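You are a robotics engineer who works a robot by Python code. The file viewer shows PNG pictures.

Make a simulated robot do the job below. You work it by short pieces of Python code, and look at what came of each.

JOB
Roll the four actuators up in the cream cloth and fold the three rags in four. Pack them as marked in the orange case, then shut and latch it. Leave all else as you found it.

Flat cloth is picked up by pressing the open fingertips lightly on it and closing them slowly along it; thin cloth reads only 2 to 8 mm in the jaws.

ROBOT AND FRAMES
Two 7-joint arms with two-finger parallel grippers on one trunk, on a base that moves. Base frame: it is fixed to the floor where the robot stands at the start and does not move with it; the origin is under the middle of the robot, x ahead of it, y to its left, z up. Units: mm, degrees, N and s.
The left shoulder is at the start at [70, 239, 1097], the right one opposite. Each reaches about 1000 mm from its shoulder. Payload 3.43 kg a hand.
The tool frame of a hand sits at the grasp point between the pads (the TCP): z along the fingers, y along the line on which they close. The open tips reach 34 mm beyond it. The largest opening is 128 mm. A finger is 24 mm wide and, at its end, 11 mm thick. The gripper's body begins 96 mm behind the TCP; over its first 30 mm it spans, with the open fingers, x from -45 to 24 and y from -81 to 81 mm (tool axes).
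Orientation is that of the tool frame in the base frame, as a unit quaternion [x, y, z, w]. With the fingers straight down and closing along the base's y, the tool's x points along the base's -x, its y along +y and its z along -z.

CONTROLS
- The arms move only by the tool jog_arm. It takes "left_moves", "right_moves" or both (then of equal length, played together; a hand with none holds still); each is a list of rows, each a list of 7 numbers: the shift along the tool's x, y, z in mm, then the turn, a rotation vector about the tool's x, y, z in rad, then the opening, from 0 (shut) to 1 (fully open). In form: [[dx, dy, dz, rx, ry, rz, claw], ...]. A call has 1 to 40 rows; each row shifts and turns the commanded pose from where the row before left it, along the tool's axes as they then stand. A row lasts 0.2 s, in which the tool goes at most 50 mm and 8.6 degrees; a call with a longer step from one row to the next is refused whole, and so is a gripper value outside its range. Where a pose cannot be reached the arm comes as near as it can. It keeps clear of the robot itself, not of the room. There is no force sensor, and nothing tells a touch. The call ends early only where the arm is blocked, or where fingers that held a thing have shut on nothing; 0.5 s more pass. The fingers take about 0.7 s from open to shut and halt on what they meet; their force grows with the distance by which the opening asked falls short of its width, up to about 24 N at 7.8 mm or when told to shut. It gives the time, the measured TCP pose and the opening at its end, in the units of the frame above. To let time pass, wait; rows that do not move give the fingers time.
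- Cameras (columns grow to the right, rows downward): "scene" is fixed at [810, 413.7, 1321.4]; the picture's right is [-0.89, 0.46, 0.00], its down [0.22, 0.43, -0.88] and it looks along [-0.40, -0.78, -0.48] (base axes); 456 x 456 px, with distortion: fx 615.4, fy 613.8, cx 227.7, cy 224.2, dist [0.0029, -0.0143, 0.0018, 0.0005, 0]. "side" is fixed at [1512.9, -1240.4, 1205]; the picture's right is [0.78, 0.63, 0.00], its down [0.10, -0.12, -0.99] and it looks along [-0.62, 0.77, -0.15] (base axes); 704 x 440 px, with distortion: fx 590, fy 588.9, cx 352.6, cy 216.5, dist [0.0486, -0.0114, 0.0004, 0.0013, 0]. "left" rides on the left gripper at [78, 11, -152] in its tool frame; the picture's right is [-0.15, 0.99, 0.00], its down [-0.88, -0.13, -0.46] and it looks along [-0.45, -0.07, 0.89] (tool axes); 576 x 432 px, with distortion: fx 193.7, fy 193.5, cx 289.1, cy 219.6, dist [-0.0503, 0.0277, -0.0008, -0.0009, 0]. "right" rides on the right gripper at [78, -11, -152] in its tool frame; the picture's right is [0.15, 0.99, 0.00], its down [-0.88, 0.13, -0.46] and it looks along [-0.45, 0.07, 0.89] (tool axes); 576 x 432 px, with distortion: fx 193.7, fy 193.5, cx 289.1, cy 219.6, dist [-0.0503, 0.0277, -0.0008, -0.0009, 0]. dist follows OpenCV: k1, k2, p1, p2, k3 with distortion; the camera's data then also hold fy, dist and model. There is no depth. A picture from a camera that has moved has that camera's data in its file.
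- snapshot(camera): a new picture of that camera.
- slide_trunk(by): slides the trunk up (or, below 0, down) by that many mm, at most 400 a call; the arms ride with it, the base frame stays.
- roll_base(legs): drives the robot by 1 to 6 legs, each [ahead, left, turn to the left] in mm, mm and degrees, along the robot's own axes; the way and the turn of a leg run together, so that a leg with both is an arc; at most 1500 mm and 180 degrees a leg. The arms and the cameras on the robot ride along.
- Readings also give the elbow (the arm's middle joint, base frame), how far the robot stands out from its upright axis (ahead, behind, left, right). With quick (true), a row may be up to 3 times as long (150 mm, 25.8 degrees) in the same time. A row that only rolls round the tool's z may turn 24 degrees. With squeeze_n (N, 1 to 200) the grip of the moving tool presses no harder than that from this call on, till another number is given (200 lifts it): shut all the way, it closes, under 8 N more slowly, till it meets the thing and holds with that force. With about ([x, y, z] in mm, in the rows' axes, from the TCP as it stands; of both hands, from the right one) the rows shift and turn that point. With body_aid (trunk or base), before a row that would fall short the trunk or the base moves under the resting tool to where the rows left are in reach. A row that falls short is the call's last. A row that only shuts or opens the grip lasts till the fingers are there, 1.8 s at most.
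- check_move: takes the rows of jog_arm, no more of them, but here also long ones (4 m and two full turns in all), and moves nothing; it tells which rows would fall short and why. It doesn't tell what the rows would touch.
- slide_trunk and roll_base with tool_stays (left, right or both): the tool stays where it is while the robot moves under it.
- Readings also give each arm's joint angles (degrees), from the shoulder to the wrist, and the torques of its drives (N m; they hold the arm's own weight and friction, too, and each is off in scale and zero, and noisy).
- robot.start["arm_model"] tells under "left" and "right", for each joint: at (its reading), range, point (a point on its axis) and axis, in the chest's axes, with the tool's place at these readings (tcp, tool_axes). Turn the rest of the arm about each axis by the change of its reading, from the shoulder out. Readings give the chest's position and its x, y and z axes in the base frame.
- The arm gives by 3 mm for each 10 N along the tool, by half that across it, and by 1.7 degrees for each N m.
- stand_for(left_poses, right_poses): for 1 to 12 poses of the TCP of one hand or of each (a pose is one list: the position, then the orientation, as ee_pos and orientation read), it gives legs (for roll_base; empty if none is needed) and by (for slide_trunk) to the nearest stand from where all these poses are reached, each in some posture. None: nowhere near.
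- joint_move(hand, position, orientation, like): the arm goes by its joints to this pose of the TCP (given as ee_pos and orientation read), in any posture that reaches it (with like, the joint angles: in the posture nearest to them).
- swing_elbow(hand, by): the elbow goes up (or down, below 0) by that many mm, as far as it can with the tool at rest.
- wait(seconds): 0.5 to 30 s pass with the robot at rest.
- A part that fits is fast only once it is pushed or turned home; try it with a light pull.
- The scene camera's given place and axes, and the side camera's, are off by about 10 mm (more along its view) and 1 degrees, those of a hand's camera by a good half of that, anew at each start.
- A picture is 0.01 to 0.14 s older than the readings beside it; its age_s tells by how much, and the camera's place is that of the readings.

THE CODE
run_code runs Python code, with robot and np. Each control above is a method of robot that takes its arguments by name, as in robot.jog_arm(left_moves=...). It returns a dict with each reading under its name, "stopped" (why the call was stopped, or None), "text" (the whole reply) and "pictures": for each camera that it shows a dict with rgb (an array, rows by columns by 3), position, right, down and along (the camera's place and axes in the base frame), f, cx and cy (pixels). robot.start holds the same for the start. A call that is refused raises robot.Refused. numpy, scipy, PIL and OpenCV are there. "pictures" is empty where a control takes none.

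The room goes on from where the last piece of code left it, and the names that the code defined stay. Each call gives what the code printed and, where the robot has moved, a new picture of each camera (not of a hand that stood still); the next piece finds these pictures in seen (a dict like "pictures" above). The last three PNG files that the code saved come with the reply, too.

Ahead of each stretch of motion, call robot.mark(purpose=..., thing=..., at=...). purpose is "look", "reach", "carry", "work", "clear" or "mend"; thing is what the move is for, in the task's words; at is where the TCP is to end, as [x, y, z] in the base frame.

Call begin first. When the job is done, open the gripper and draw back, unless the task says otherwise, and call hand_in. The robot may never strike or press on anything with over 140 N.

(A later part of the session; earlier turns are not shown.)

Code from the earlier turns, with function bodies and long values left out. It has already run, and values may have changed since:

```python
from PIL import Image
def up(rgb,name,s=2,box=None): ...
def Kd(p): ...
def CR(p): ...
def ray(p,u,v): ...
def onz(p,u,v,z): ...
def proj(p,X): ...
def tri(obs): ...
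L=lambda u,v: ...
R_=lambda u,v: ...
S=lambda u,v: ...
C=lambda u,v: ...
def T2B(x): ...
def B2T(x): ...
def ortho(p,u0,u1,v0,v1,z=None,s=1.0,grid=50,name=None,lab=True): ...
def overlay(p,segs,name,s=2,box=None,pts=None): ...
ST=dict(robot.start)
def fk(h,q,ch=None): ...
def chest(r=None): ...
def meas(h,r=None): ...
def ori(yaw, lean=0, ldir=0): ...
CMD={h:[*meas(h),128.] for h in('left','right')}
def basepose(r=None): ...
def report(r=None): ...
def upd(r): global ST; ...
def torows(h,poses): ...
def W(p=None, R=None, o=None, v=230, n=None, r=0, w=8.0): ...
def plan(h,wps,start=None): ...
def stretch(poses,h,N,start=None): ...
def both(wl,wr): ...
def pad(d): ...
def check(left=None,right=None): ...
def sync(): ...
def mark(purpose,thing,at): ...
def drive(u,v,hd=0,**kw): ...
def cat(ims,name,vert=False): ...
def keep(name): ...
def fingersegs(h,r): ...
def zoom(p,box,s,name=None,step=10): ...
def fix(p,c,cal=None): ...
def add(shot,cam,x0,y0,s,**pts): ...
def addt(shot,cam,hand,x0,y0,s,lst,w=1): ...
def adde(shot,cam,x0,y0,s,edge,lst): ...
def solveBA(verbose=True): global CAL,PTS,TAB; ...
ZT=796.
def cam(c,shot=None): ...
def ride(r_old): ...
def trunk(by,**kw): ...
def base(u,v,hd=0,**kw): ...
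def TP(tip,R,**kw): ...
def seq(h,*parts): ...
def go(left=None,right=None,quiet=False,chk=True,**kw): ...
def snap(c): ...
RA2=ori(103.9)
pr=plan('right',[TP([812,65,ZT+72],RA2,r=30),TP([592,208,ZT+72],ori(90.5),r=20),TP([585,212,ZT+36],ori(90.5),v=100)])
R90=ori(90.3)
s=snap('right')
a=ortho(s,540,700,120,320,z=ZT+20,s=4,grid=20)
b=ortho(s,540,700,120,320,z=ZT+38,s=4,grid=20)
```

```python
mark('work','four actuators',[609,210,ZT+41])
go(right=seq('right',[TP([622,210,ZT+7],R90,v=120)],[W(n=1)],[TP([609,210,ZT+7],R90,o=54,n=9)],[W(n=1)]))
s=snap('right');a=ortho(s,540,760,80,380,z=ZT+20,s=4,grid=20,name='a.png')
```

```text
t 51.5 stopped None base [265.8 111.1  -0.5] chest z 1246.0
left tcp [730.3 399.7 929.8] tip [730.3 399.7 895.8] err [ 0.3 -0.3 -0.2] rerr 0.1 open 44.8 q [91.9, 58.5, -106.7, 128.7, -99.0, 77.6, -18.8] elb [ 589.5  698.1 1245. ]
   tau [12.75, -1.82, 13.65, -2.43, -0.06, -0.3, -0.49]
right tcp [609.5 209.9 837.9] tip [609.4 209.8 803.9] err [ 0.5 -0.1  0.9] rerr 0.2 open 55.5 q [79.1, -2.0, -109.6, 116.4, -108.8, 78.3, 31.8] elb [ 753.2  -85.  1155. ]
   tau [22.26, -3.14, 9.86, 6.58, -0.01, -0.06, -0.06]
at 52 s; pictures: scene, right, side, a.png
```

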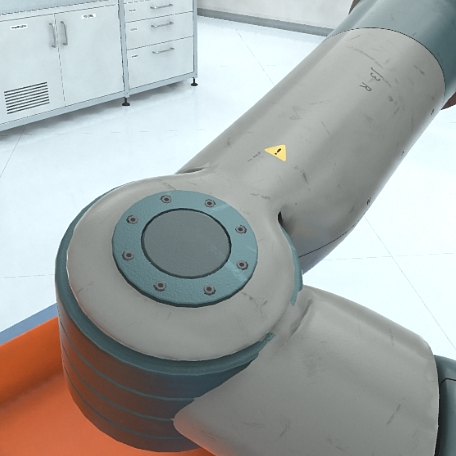

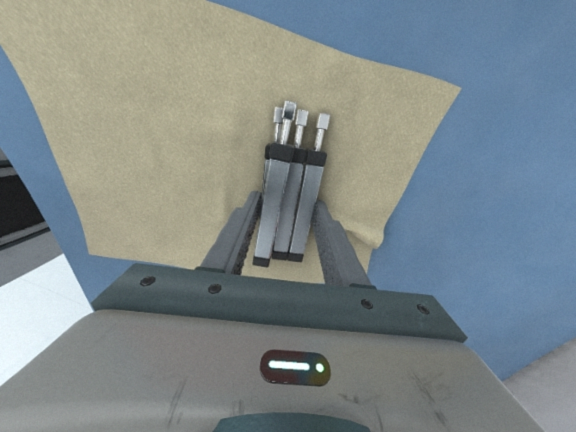

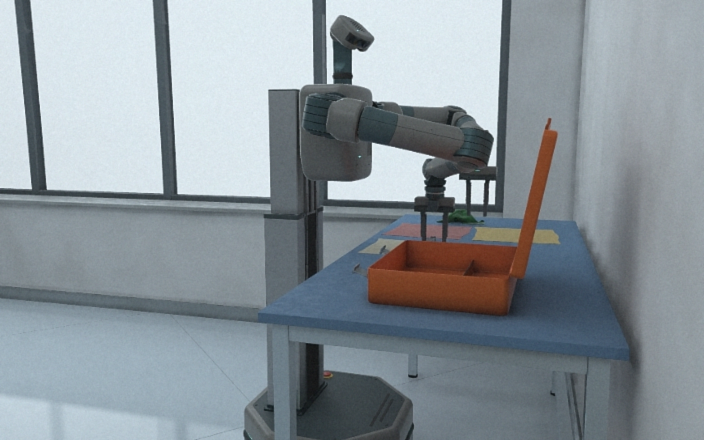

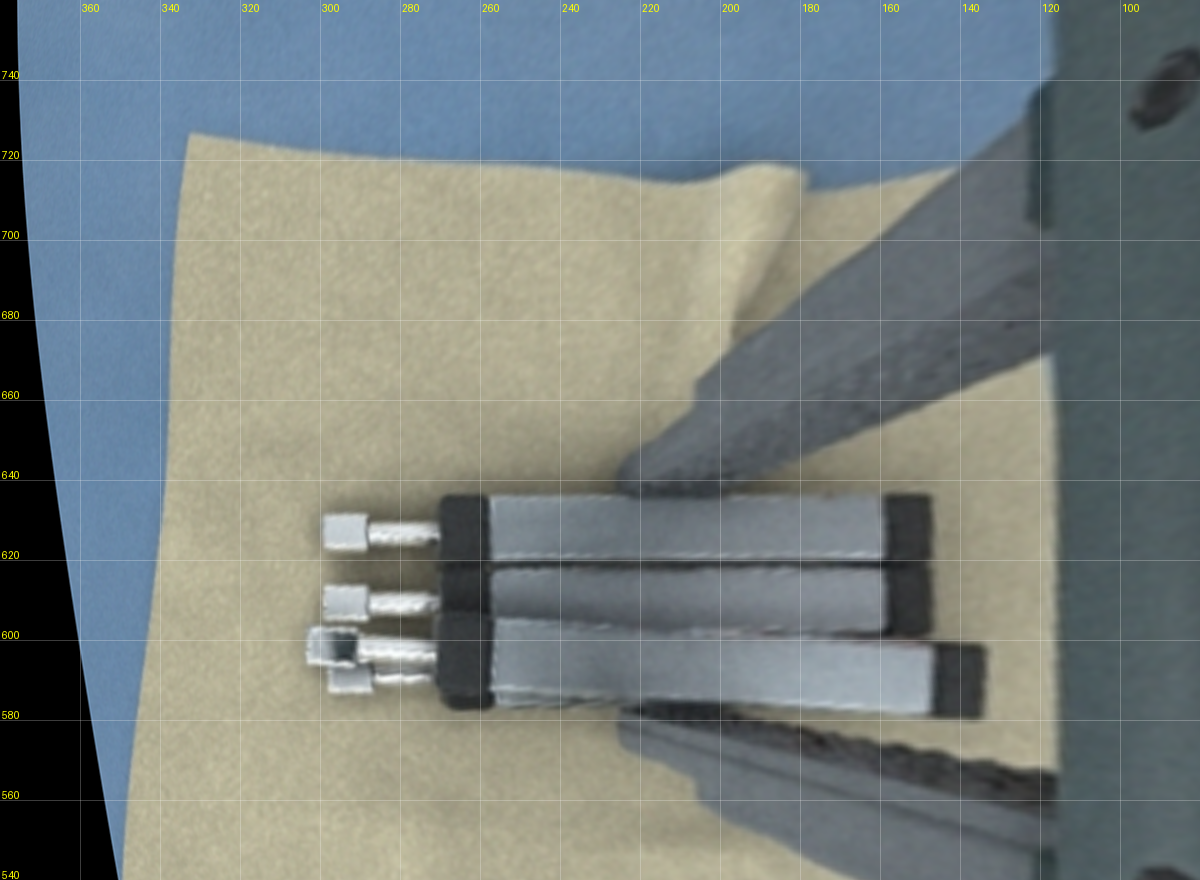

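```python
mark('reach','cream cloth',[712,125,ZT+36])
go(right=seq('right',[W(o=68,n=1)],[W(n=1)],[TP([609,210,ZT+65],R90,r=25,v=150),TP([700,112,ZT+100],ori(90))]),
   left=seq('left',[W(n=5)],[TP([705,345,ZT+100],ori(-90))]),quiet=True)
def base_stay(u,v,hd=0,which='both'):
    loc,dh=drive(u,v,hd); a=np.radians(dh)/2
    if abs(a)>1e-4: loc=np.array([[np.cos(a),np.sin(a)],[-np.sin(a),np.cos(a)]])@loc*a/np.sin(a)
    upd(robot.roll_base(legs=[[float(loc[0]),float(loc[1]),float(dh)]],tool_stays=which)); sync()
    extra=[l for l in ST['text'].split('\n') if not l.startswith(('t:','left_','right_','trunk travel','robot x','stands out','chest ','left joints allow','right joints allow'))]
    print(extra)
base_stay(50,225); report()
a=ortho(snap('right'),350,780,60,400,z=ZT+1,s=2.2,grid=20);b=ortho(snap('left'),350,780,60,400,z=ZT+1,s=2.2,grid=20);cat([b,a],'a.png')
```

```text
[]
t 60.5 stopped None base [ 44.6 228.7   0.2] chest z 1243.4
left tcp [698.9 347.  930. ] tip [698.8 346.9 896. ] err [0. 0. 0.] rerr 0.0 open 44.8 q [89.4, 25.4, -100.7, 88.1, -90.2, 79.0, -27.1] elb [ 512.2  624.1 1234. ]
   tau [20.91, -0.4, 15.14, -3.94, 0.02, -0.35, -0.42]
right tcp [694.  116.4 930.7] tip [693.9 116.4 896.7] err [0. 0. 0.] rerr 0.0 open 68.4 q [90.5, 25.6, -102.3, 89.6, -89.5, 77.9, -25.9] elb [ 515.8 -166.  1241. ]
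   tau [29.66, -0.57, 10.61, 3.42, -0.21, -0.12, -0.09]
at 61 s; pictures: scene, right, left, side, a.png
```

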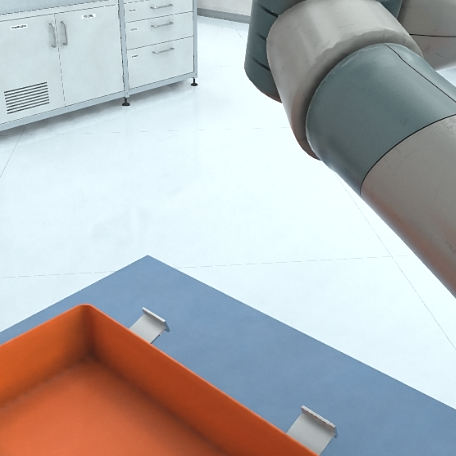

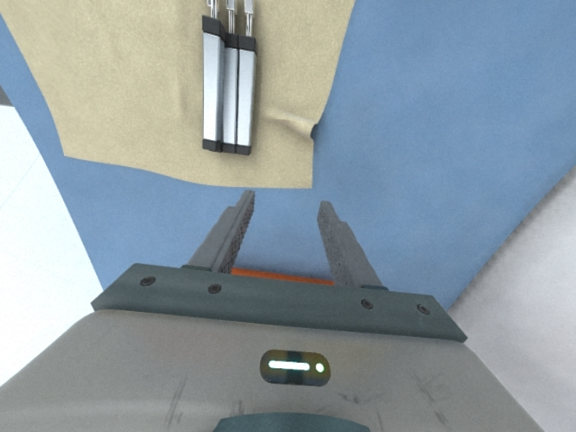

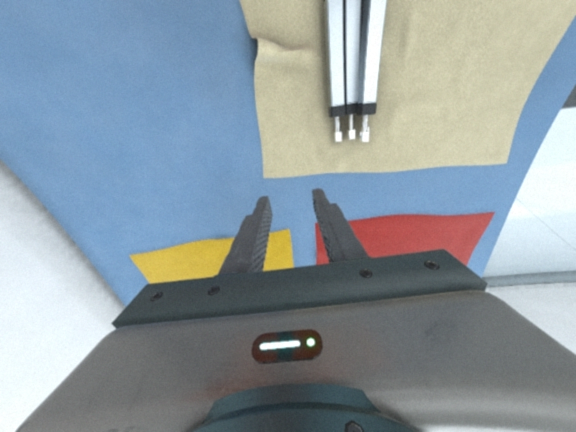

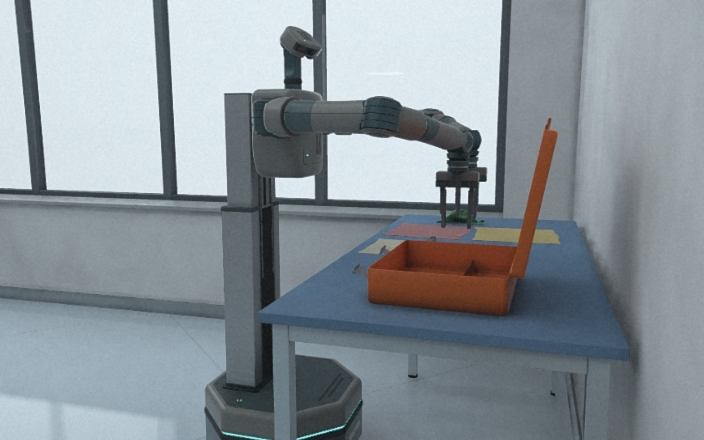

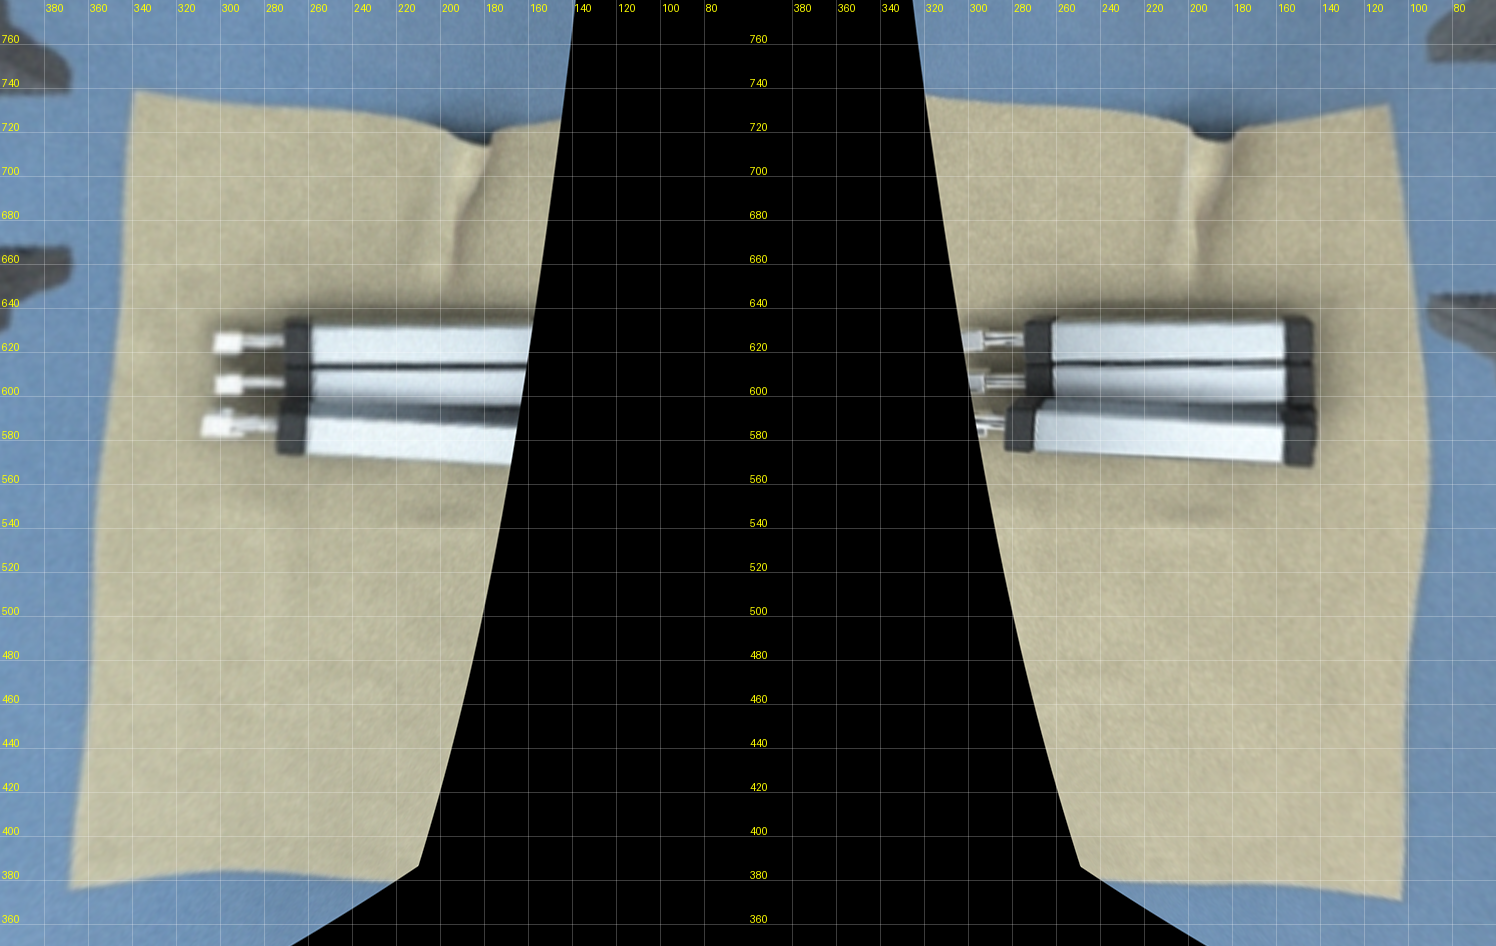

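```python
def jac_force(h,r,ref):
    # least squares force at the tip from torque change against a reference reading
    q=r[h+'_joint angles']; ch=chest(r); t,R,pts=fk(h,q,ch); tip=t+34*R[:,2]; J=[]
    for i in range(7):
        q2=list(q); q2[i]+=.01; t2,R2,_=fk(h,q2,ch); J.append((t2+34*R2[:,2]-tip)/np.radians(.01)/1000)
    J=np.array(J); dt=np.array(r[h+'_joint torques'])-np.array(ref[h+'_joint torques'])
    w=1/np.array([.5,.5,.4,.3,.1,.08,.05])
    F=np.linalg.lstsq(J*w[:,None],-dt*w,rcond=None)[0]; return B2T(F)
def forces(ref):
    print('F',{h:jac_force(h,ST,ref).round(1).tolist() for h in('left','right')})
R0=ori(0)
mark('reach','cream cloth',[732,317,ZT+34])
d=both([TP([730,319,ZT+40],R0,o=30,r=20),TP([732,317,ZT+6],R0,v=100)],[TP([721,128,ZT+40],R0,o=30,r=20),TP([723,129.5,ZT+6],R0,v=100)])
go(**d); REF=dict(ST)
a=ortho(snap('right'),660,780,70,200,z=ZT+1,s=5,grid=20);b=ortho(snap('left'),660,780,250,380,z=ZT+1,s=5,grid=20);cat([b,a],'a.png')
```

```text
t 64.5 stopped None base [ 44.7 228.7   0.2] chest z 1244.3
left tcp [731.9 318.7 836.4] tip [731.9 318.6 802.4] err [-0.1  1.7  0.4] rerr 0.1 open 30.8 q [81.0, 18.0, -101.8, 73.7, -94.6, 73.5, 57.0] elb [ 523.  572. 1173.]
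   tau [20.9, -1.41, 14.32, -3.5, 0.0, -0.38, -0.49]
right tcp [722.2 129.5 836.3] tip [722.2 129.4 802.3] err [-0.8 -0.   0.3] rerr 0.3 open 29.3 q [82.3, 20.1, -104.1, 77.3, -94.0, 72.2, 59.0] elb [ 524.4 -127.3 1181. ]
   tau [30.73, -0.63, 9.9, 4.24, -0.18, 0.01, -0.07]
at 65 s; pictures: scene, right, left, side, a.png
```

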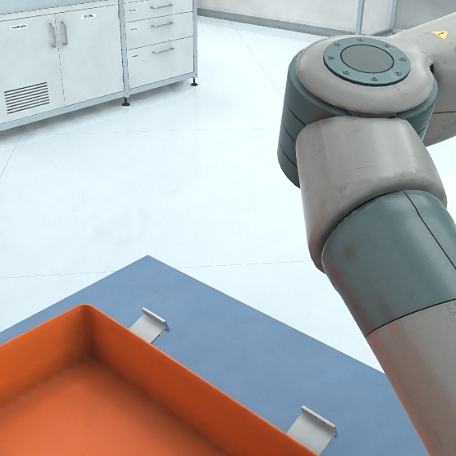

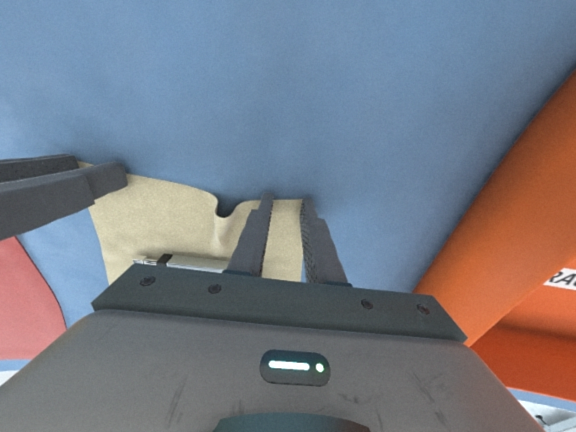

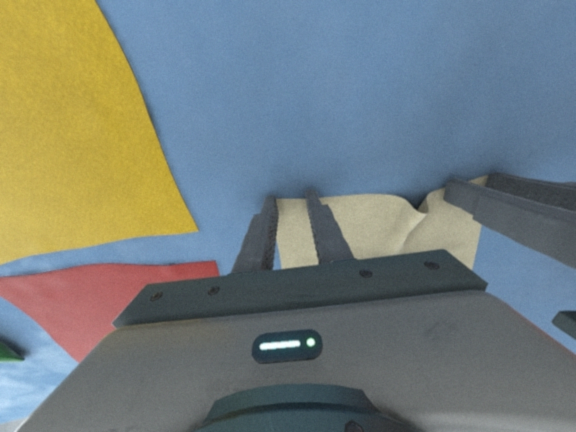

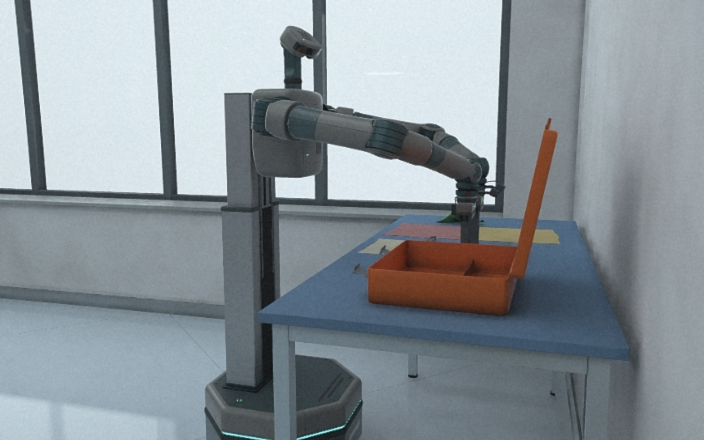

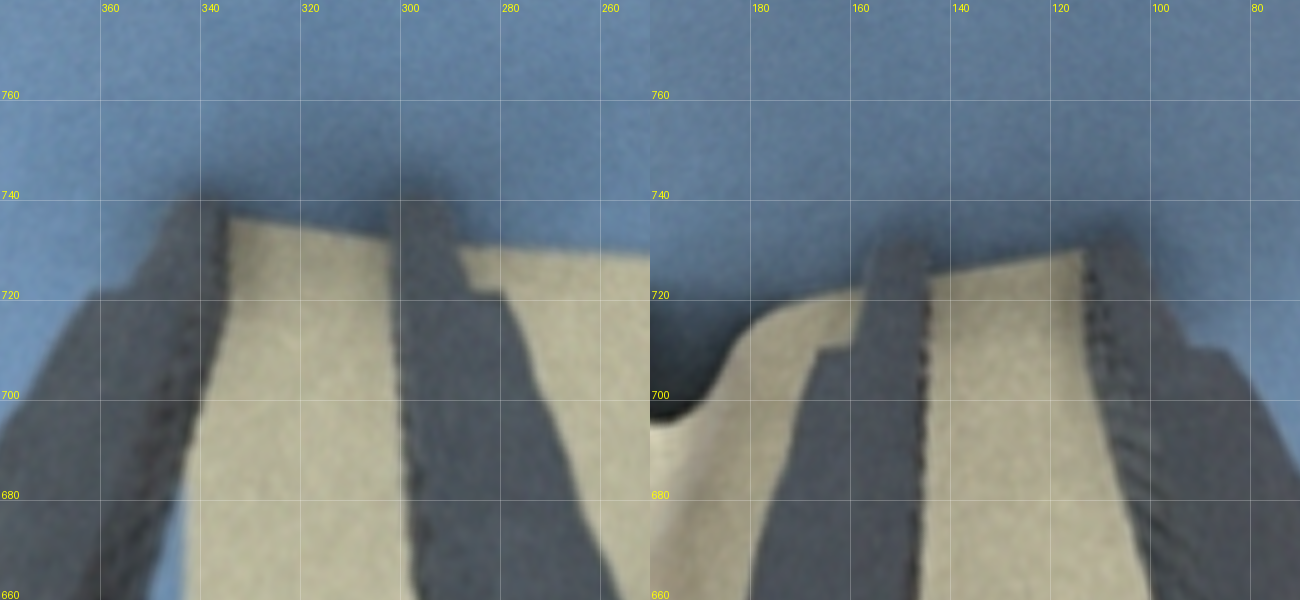

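```python
go(left=seq('left',[TP([730.5,315,ZT-0.5],R0,n=2)]),right=seq('right',[TP([722.5,130,ZT-0.5],R0,n=2)])); forces(REF)
```

```text
t 65.6 stopped None base [ 44.7 228.7   0.2] chest z 1244.5
left tcp [730.2 315.9 835.1] tip [730.4 315.8 801.1] err [-0.3  0.9  5.6] rerr 0.3 open 29.6 q [80.8, 17.6, -101.8, 73.5, -94.9, 73.3, 57.1] elb [ 523.6  568.4 1171. ]
   tau [17.13, -2.01, 9.86, -3.06, 0.14, -0.39, -0.52]
right tcp [722.7 129.8 835.5] tip [722.8 129.8 801.5] err [ 0.2 -0.2  6. ] rerr 0.2 open 29.3 q [82.0, 19.9, -103.9, 76.6, -94.0, 72.0, 58.5] elb [ 524.2 -125.  1179. ]
   tau [22.9, -2.11, 6.83, 4.04, -0.12, -0.4, -0.09]
F {'left': [0.4, 0.3, 8.2], 'right': [-0.7, -1.6, 12.6]}
at 66 s; pictures: scene, left, side
```

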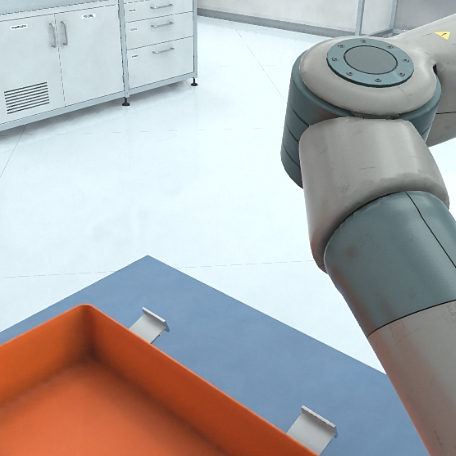

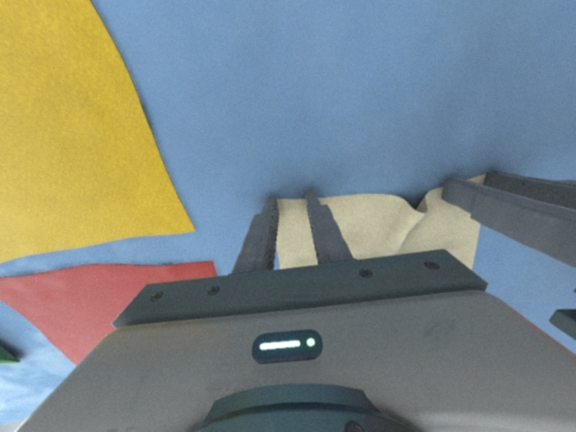

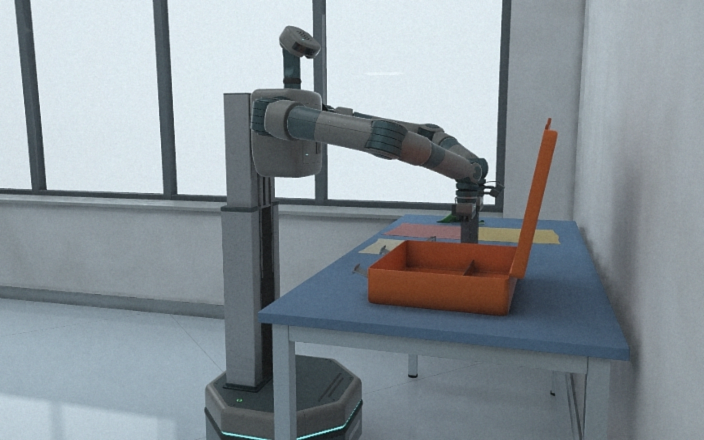

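```python
ZC=801.3
def tipof(h): return CMD[h][0]+34*CMD[h][1].as_matrix()[:,2]
def rel(h,d=(0,0,0),R=None,**kw):
    R=CMD[h][1] if R is None else R
    return TP(tipof(h)+np.array(d,float),R,**kw)
go(left=seq('left',[rel('left',(0,0,2.3),o=26,n=1)],[W(o=0,n=5)],[W(n=2)]),right=seq('right',[rel('right',(0,0,2.6),o=26,n=1)],[W(o=0,n=5)],[W(n=2)]),squeeze_n=200); forces(REF)
a=zoom(snap('left'),(200,130,400,280),4);b=zoom(snap('right'),(180,130,380,280),4);cat([a,b],'a.png')
```

```text
t 72.1 stopped None base [ 44.7 228.7   0.2] chest z 1244.4
left tcp [730.3 316.1 835.1] tip [730.4 316.  801.1] err [-0.2  1.1  3.3] rerr 0.3 open 1.9 q [80.8, 17.7, -101.8, 73.7, -94.9, 73.3, 57.1] elb [ 523.1  569.7 1171.1]
   tau [18.5, -1.78, 11.86, -3.54, 0.11, -0.46, -0.45]
right tcp [722.7 130.3 835.5] tip [722.8 130.4 801.5] err [0.2 0.3 3.4] rerr 0.3 open 5.3 q [82.0, 20.1, -103.9, 76.9, -94.0, 71.9, 58.6] elb [ 524.4 -127.3 1179. ]
   tau [25.58, -1.29, 7.83, 4.28, -0.18, -0.32, -0.05]
F {'left': [0.1, 0.3, 5.1], 'right': [-0.6, -1.2, 8.5]}
at 72 s; pictures: scene, right, left, side, a.png
```

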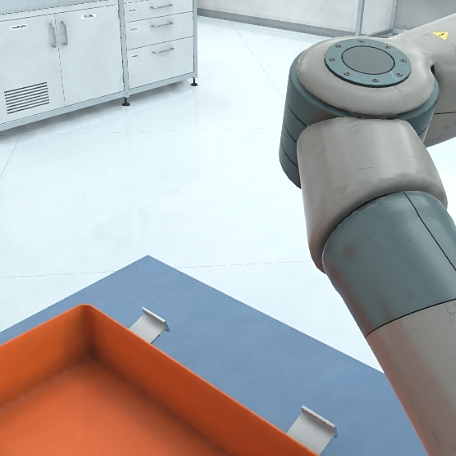

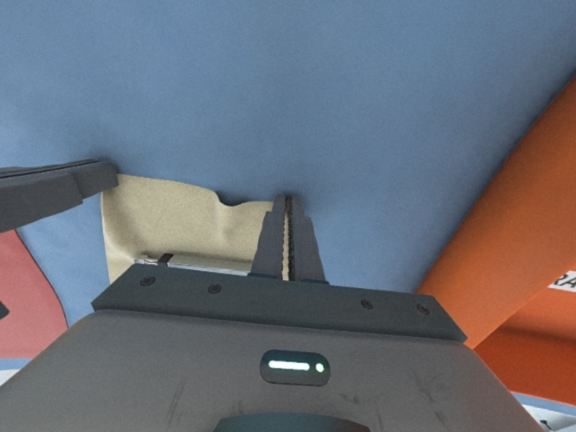

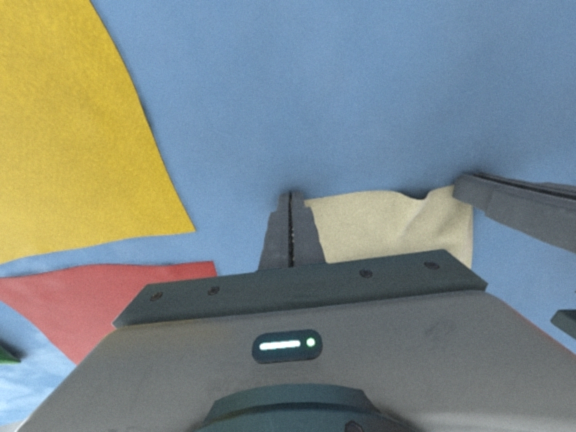

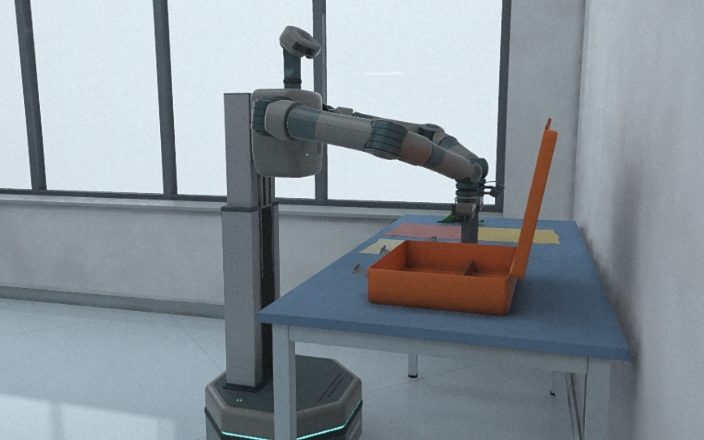

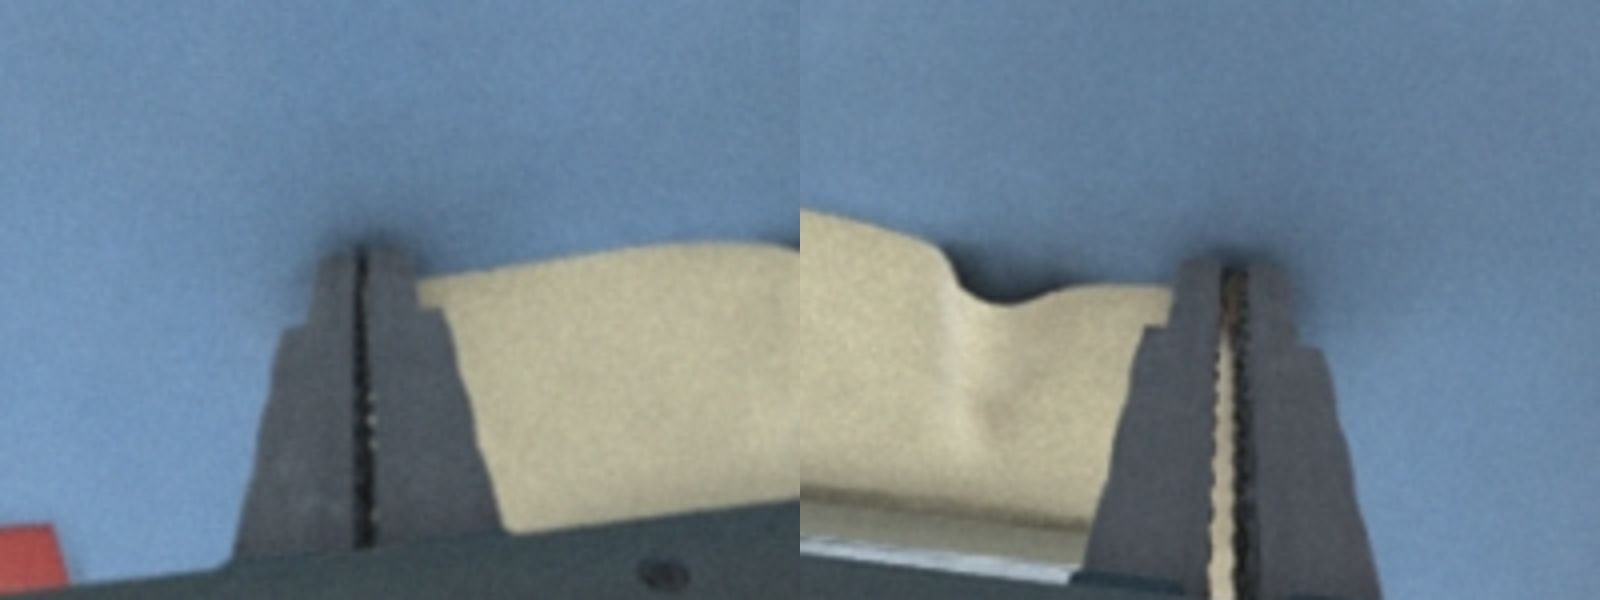

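```python
Z0=800.
mark('work','cream cloth',[555,318,Z0+62])
def arc(v,du=0): return [TP([720+du,v[0],Z0+25],R0,v=130,r=15),TP([690+du*.7,v[1],Z0+58],ori(0,8,180),v=130,r=25),TP([640+du*.3,v[2],Z0+72],ori(0,18,180),v=130)]
go(**both(arc([316,318,319],6),arc([129,127,125.5])))
a=zoom(snap('left'),(150,100,576,330),2.2);b=zoom(snap('right'),(0,100,426,330),2.2);cat([a,b],'a.png',True)
zoom(snap('side'),(360,190,500,270),8,'b.png')
```

```text
t 74.7 stopped None base [ 44.7 228.7   0.2] chest z 1243.4
left tcp [630.7 320.5 904.8] tip [641.2 320.4 872.5] err [-0.6  1.5  0.5] rerr 0.3 open 1.9 q [87.6, 28.3, -105.3, 114.2, -117.8, 75.4, 91.5] elb [ 502.2  644.5 1219. ]
   tau [17.87, -1.18, 14.97, -2.95, -0.29, -0.29, -0.48]
right tcp [628.9 125.5 904.2] tip [639.4 125.7 871.9] err [-0.6  0.  -0.1] rerr 0.2 open 1.9 q [89.0, 29.9, -107.4, 115.4, -117.7, 74.1, 92.3] elb [ 503.5 -195.5 1227. ]
   tau [25.22, -1.12, 10.07, 5.13, -0.54, -0.04, -0.02]
at 75 s; pictures: scene, right, left, side, a.png, b.png
```

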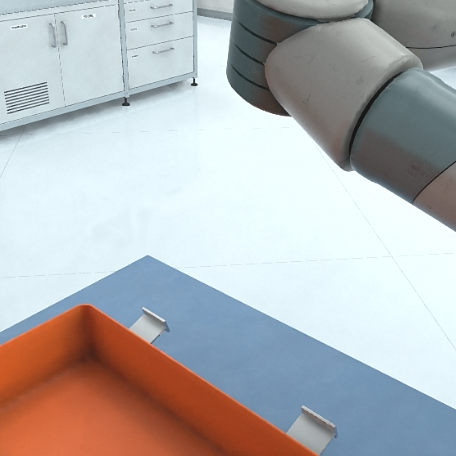

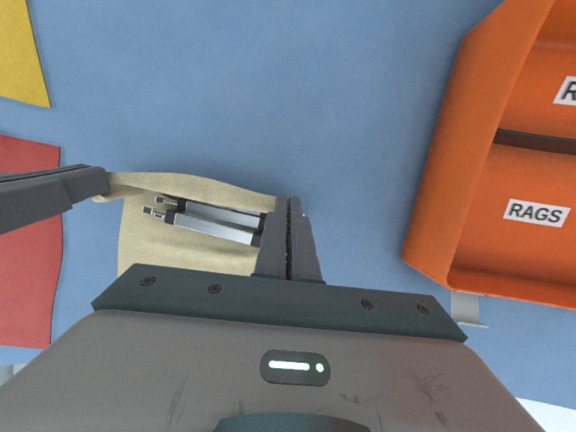

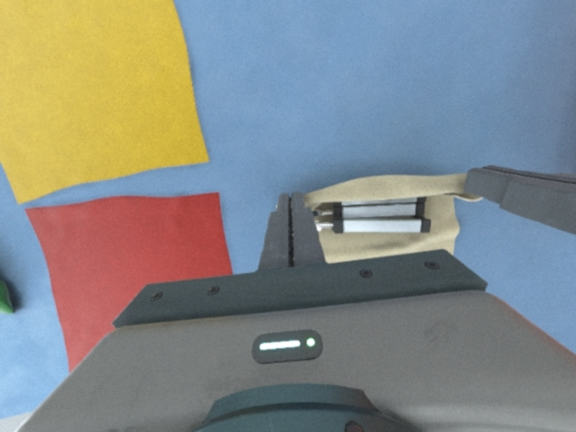

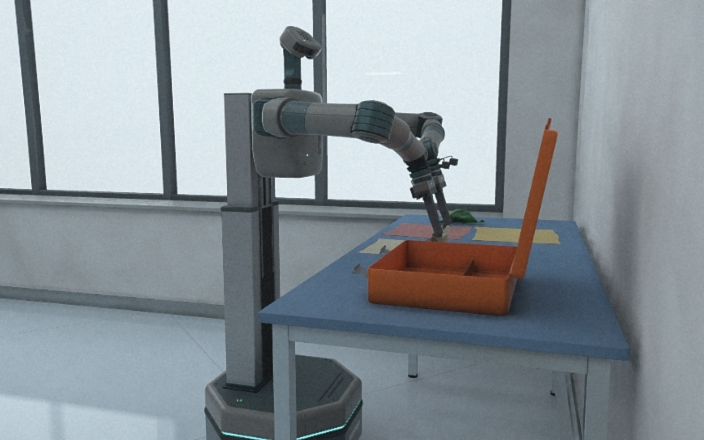

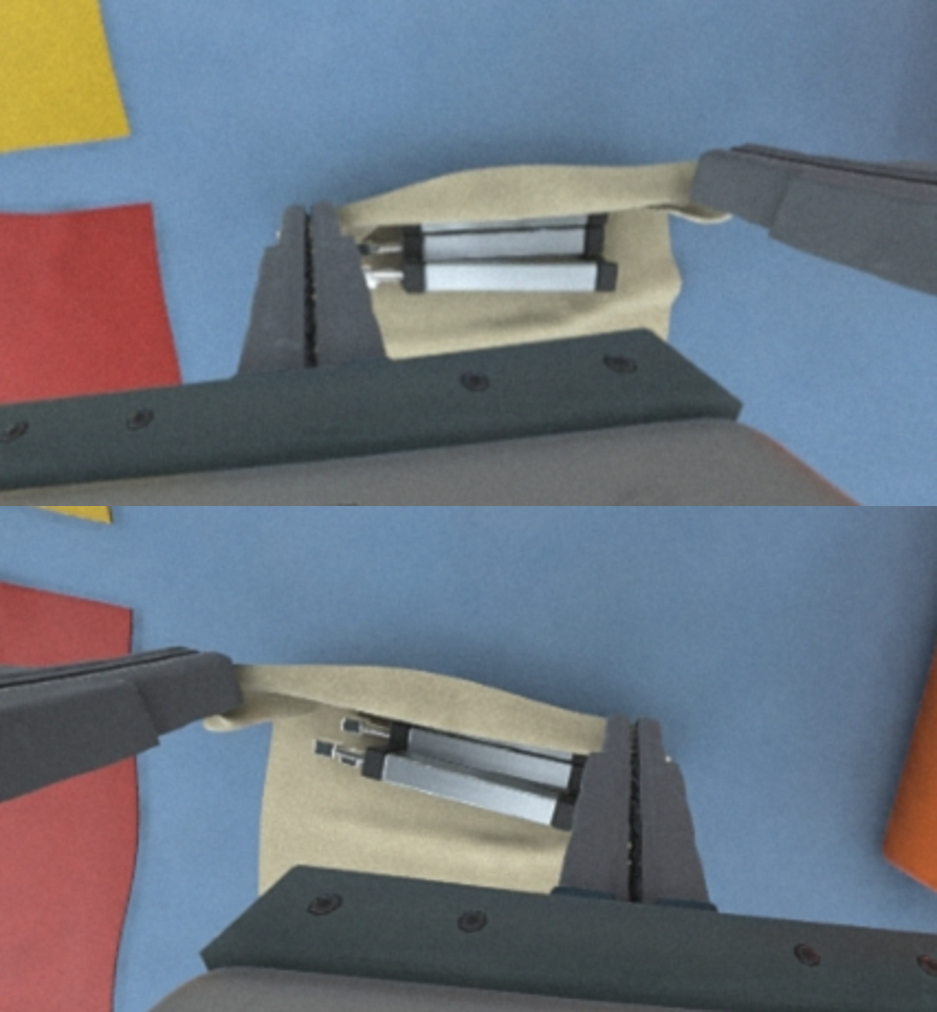

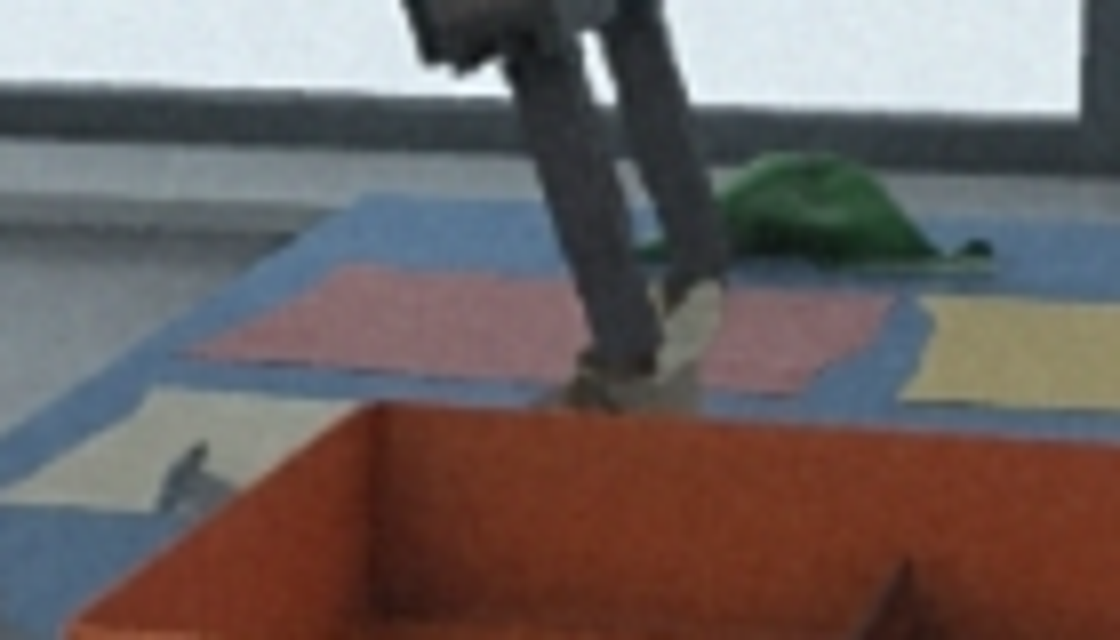

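```python
keep('f1')
ims=[]
for z in (Z0+37,Z0+19):
    ims.append([ortho(cam(c),500,700,70,380,z=z,s=2.6,grid=20) for c in('left','right')])
cat(ims[0],'t0.png');cat(ims[1],'t1.png');cat([Image.open('t0.png'),Image.open('t1.png')],'a.png',True)
import os; os.remove('t0.png');os.remove('t1.png')
```

```text
at 75 s; pictures: a.png
```

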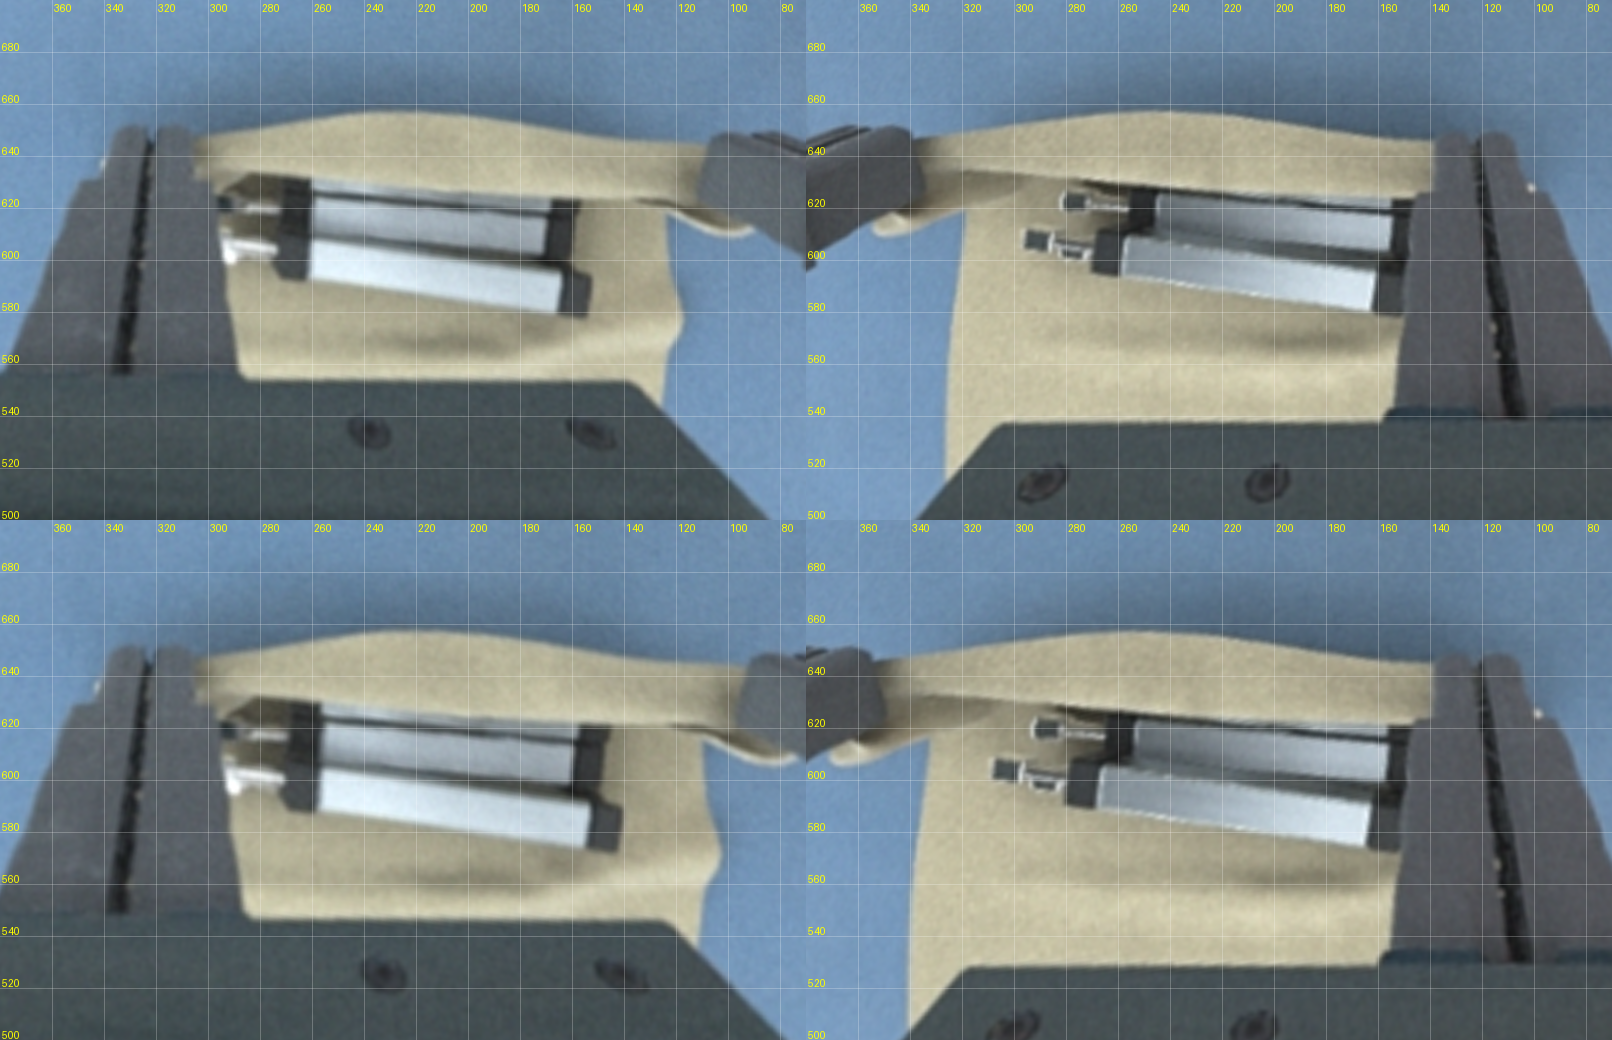

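```python
def arc(v,du=0): return [TP([612+du,v[0],Z0+66],ori(0,32,180),v=120,r=15),TP([580+du,v[1],Z0+42],ori(0,50,180),v=120)]
go(**both(arc([322,323],8),arc([122,121])))
keep_={c:snap(c) for c in('left','right')}
cat([ortho(keep_[c],480,700,70,380,z=Z0+37,s=2.6,grid=20) for c in('left','right')],'a.png')
```

```text
t 76.6 stopped None base [ 44.7 228.7   0.2] chest z 1243.3
left tcp [561.4 324.4 864. ] tip [587.4 324.5 842.1] err [-0.6  1.4  0.1] rerr 0.2 open 1.9 q [89.2, 13.8, -137.4, 132.7, -163.2, 94.5, 139.4] elb [ 532.5  550.6 1214. ]
   tau [16.2, -0.56, 9.8, -0.99, -0.37, 0.12, -0.51]
right tcp [553.1 121.1 864.3] tip [579.1 121.1 842.4] err [-0.8  0.1  0.4] rerr 0.2 open 1.9 q [91.6, 12.1, -142.2, 134.8, -163.3, 94.5, 145.2] elb [ 539.   -79.2 1230. ]
   tau [22.89, -1.11, 6.23, 7.07, -0.5, 0.67, -0.1]
at 77 s; pictures: scene, right, left, side, a.png
```

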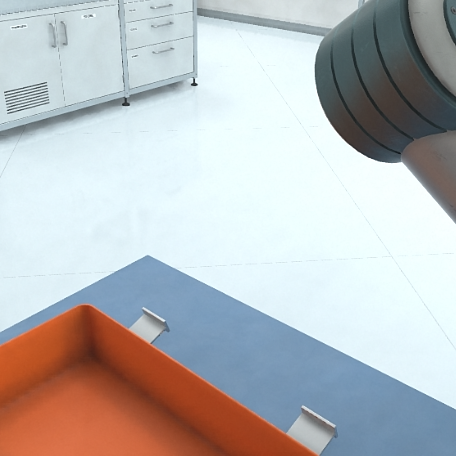

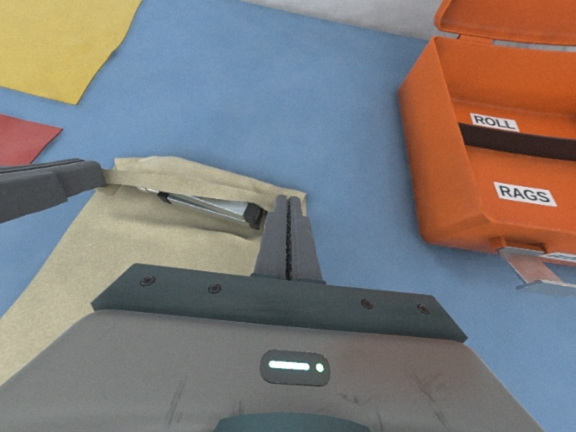

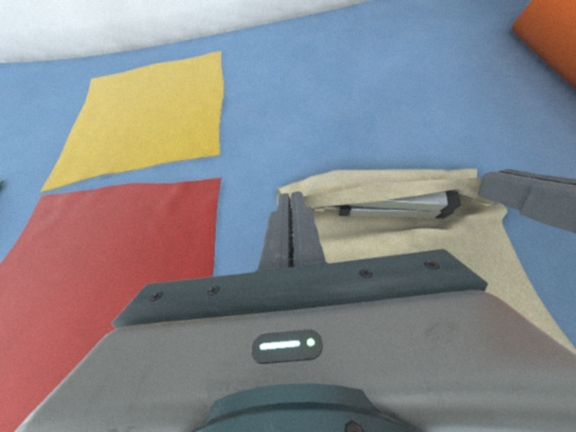

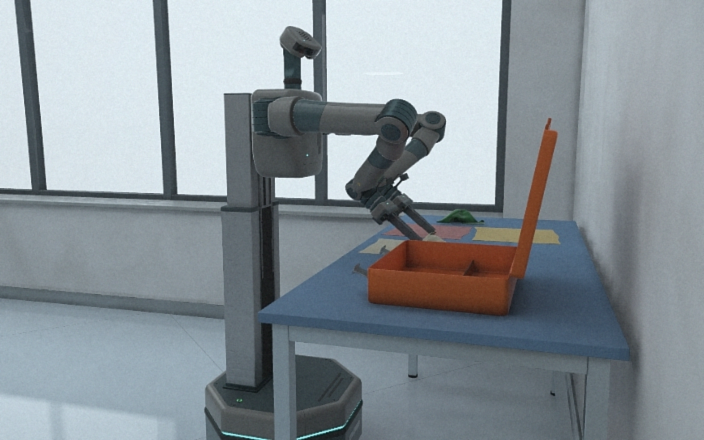

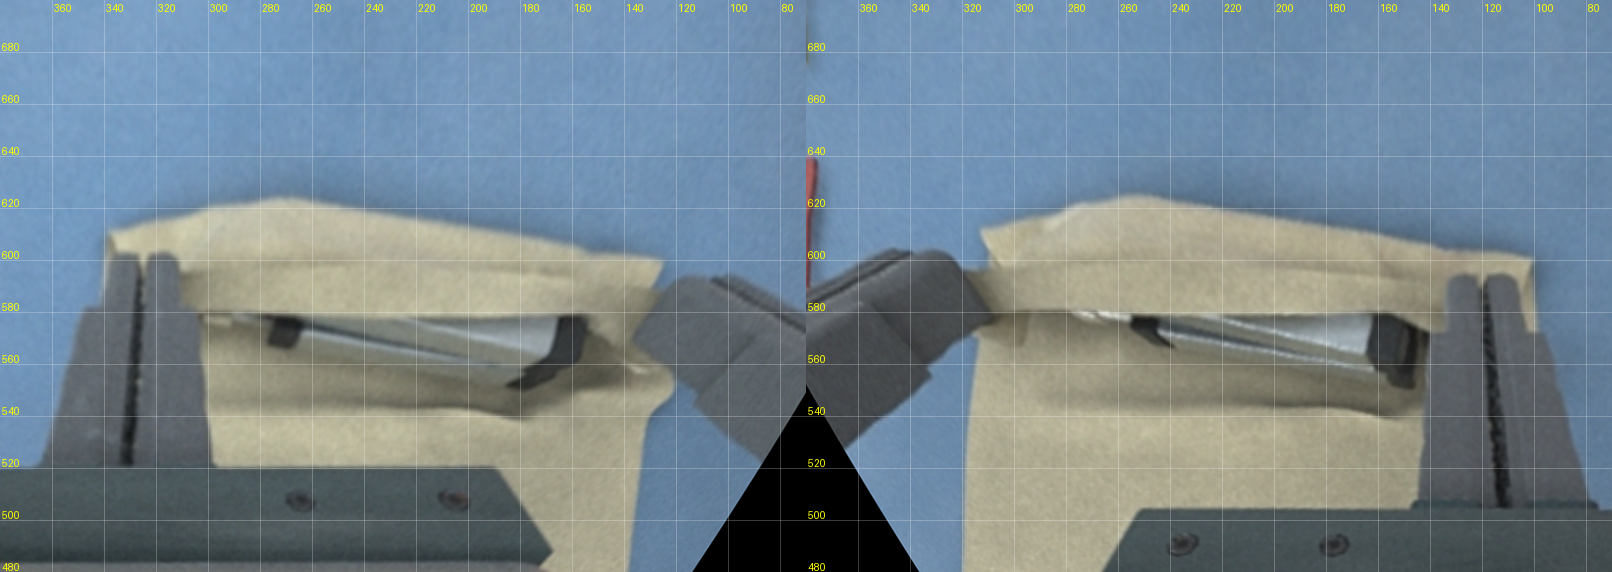

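```python
R45=ori(0,44,180)
go(**both([TP([574,323,Z0+36],R45,v=60,r=6),TP([563,322,Z0+20],R45,v=60)],[TP([570,122,Z0+35],R45,v=60,r=6),TP([560,123,Z0+20],R45,v=60)]))
keep_={c:snap(c) for c in('left','right')}
cat([ortho(keep_[c],480,700,70,380,z=Z0+30,s=2.6,grid=20) for c in('left','right')],'a.png')
```

```text
t 77.9 stopped None base [ 44.7 228.7   0.2] chest z 1243.8
left tcp [538.4 322.9 845. ] tip [562.2 322.9 820.7] err [-1.   0.9  0.5] rerr 0.5 open 1.9 q [85.7, 16.0, -134.2, 133.2, -161.2, 92.9, 136.0] elb [ 527.  566. 1190.]
   tau [15.12, -0.41, 8.48, -1.28, -0.06, 0.36, -0.46]
right tcp [535.7 123.8 845. ] tip [559.3 123.8 820.5] err [-0.7  0.8  0.5] rerr 0.4 open 1.9 q [85.4, 18.1, -134.3, 134.5, -161.9, 93.1, 135.8] elb [ 527.4 -119.9 1188. ]
   tau [21.2, -0.03, 6.1, 7.78, 0.01, 0.73, -0.12]
at 78 s; pictures: scene, right, left, side, a.png
```

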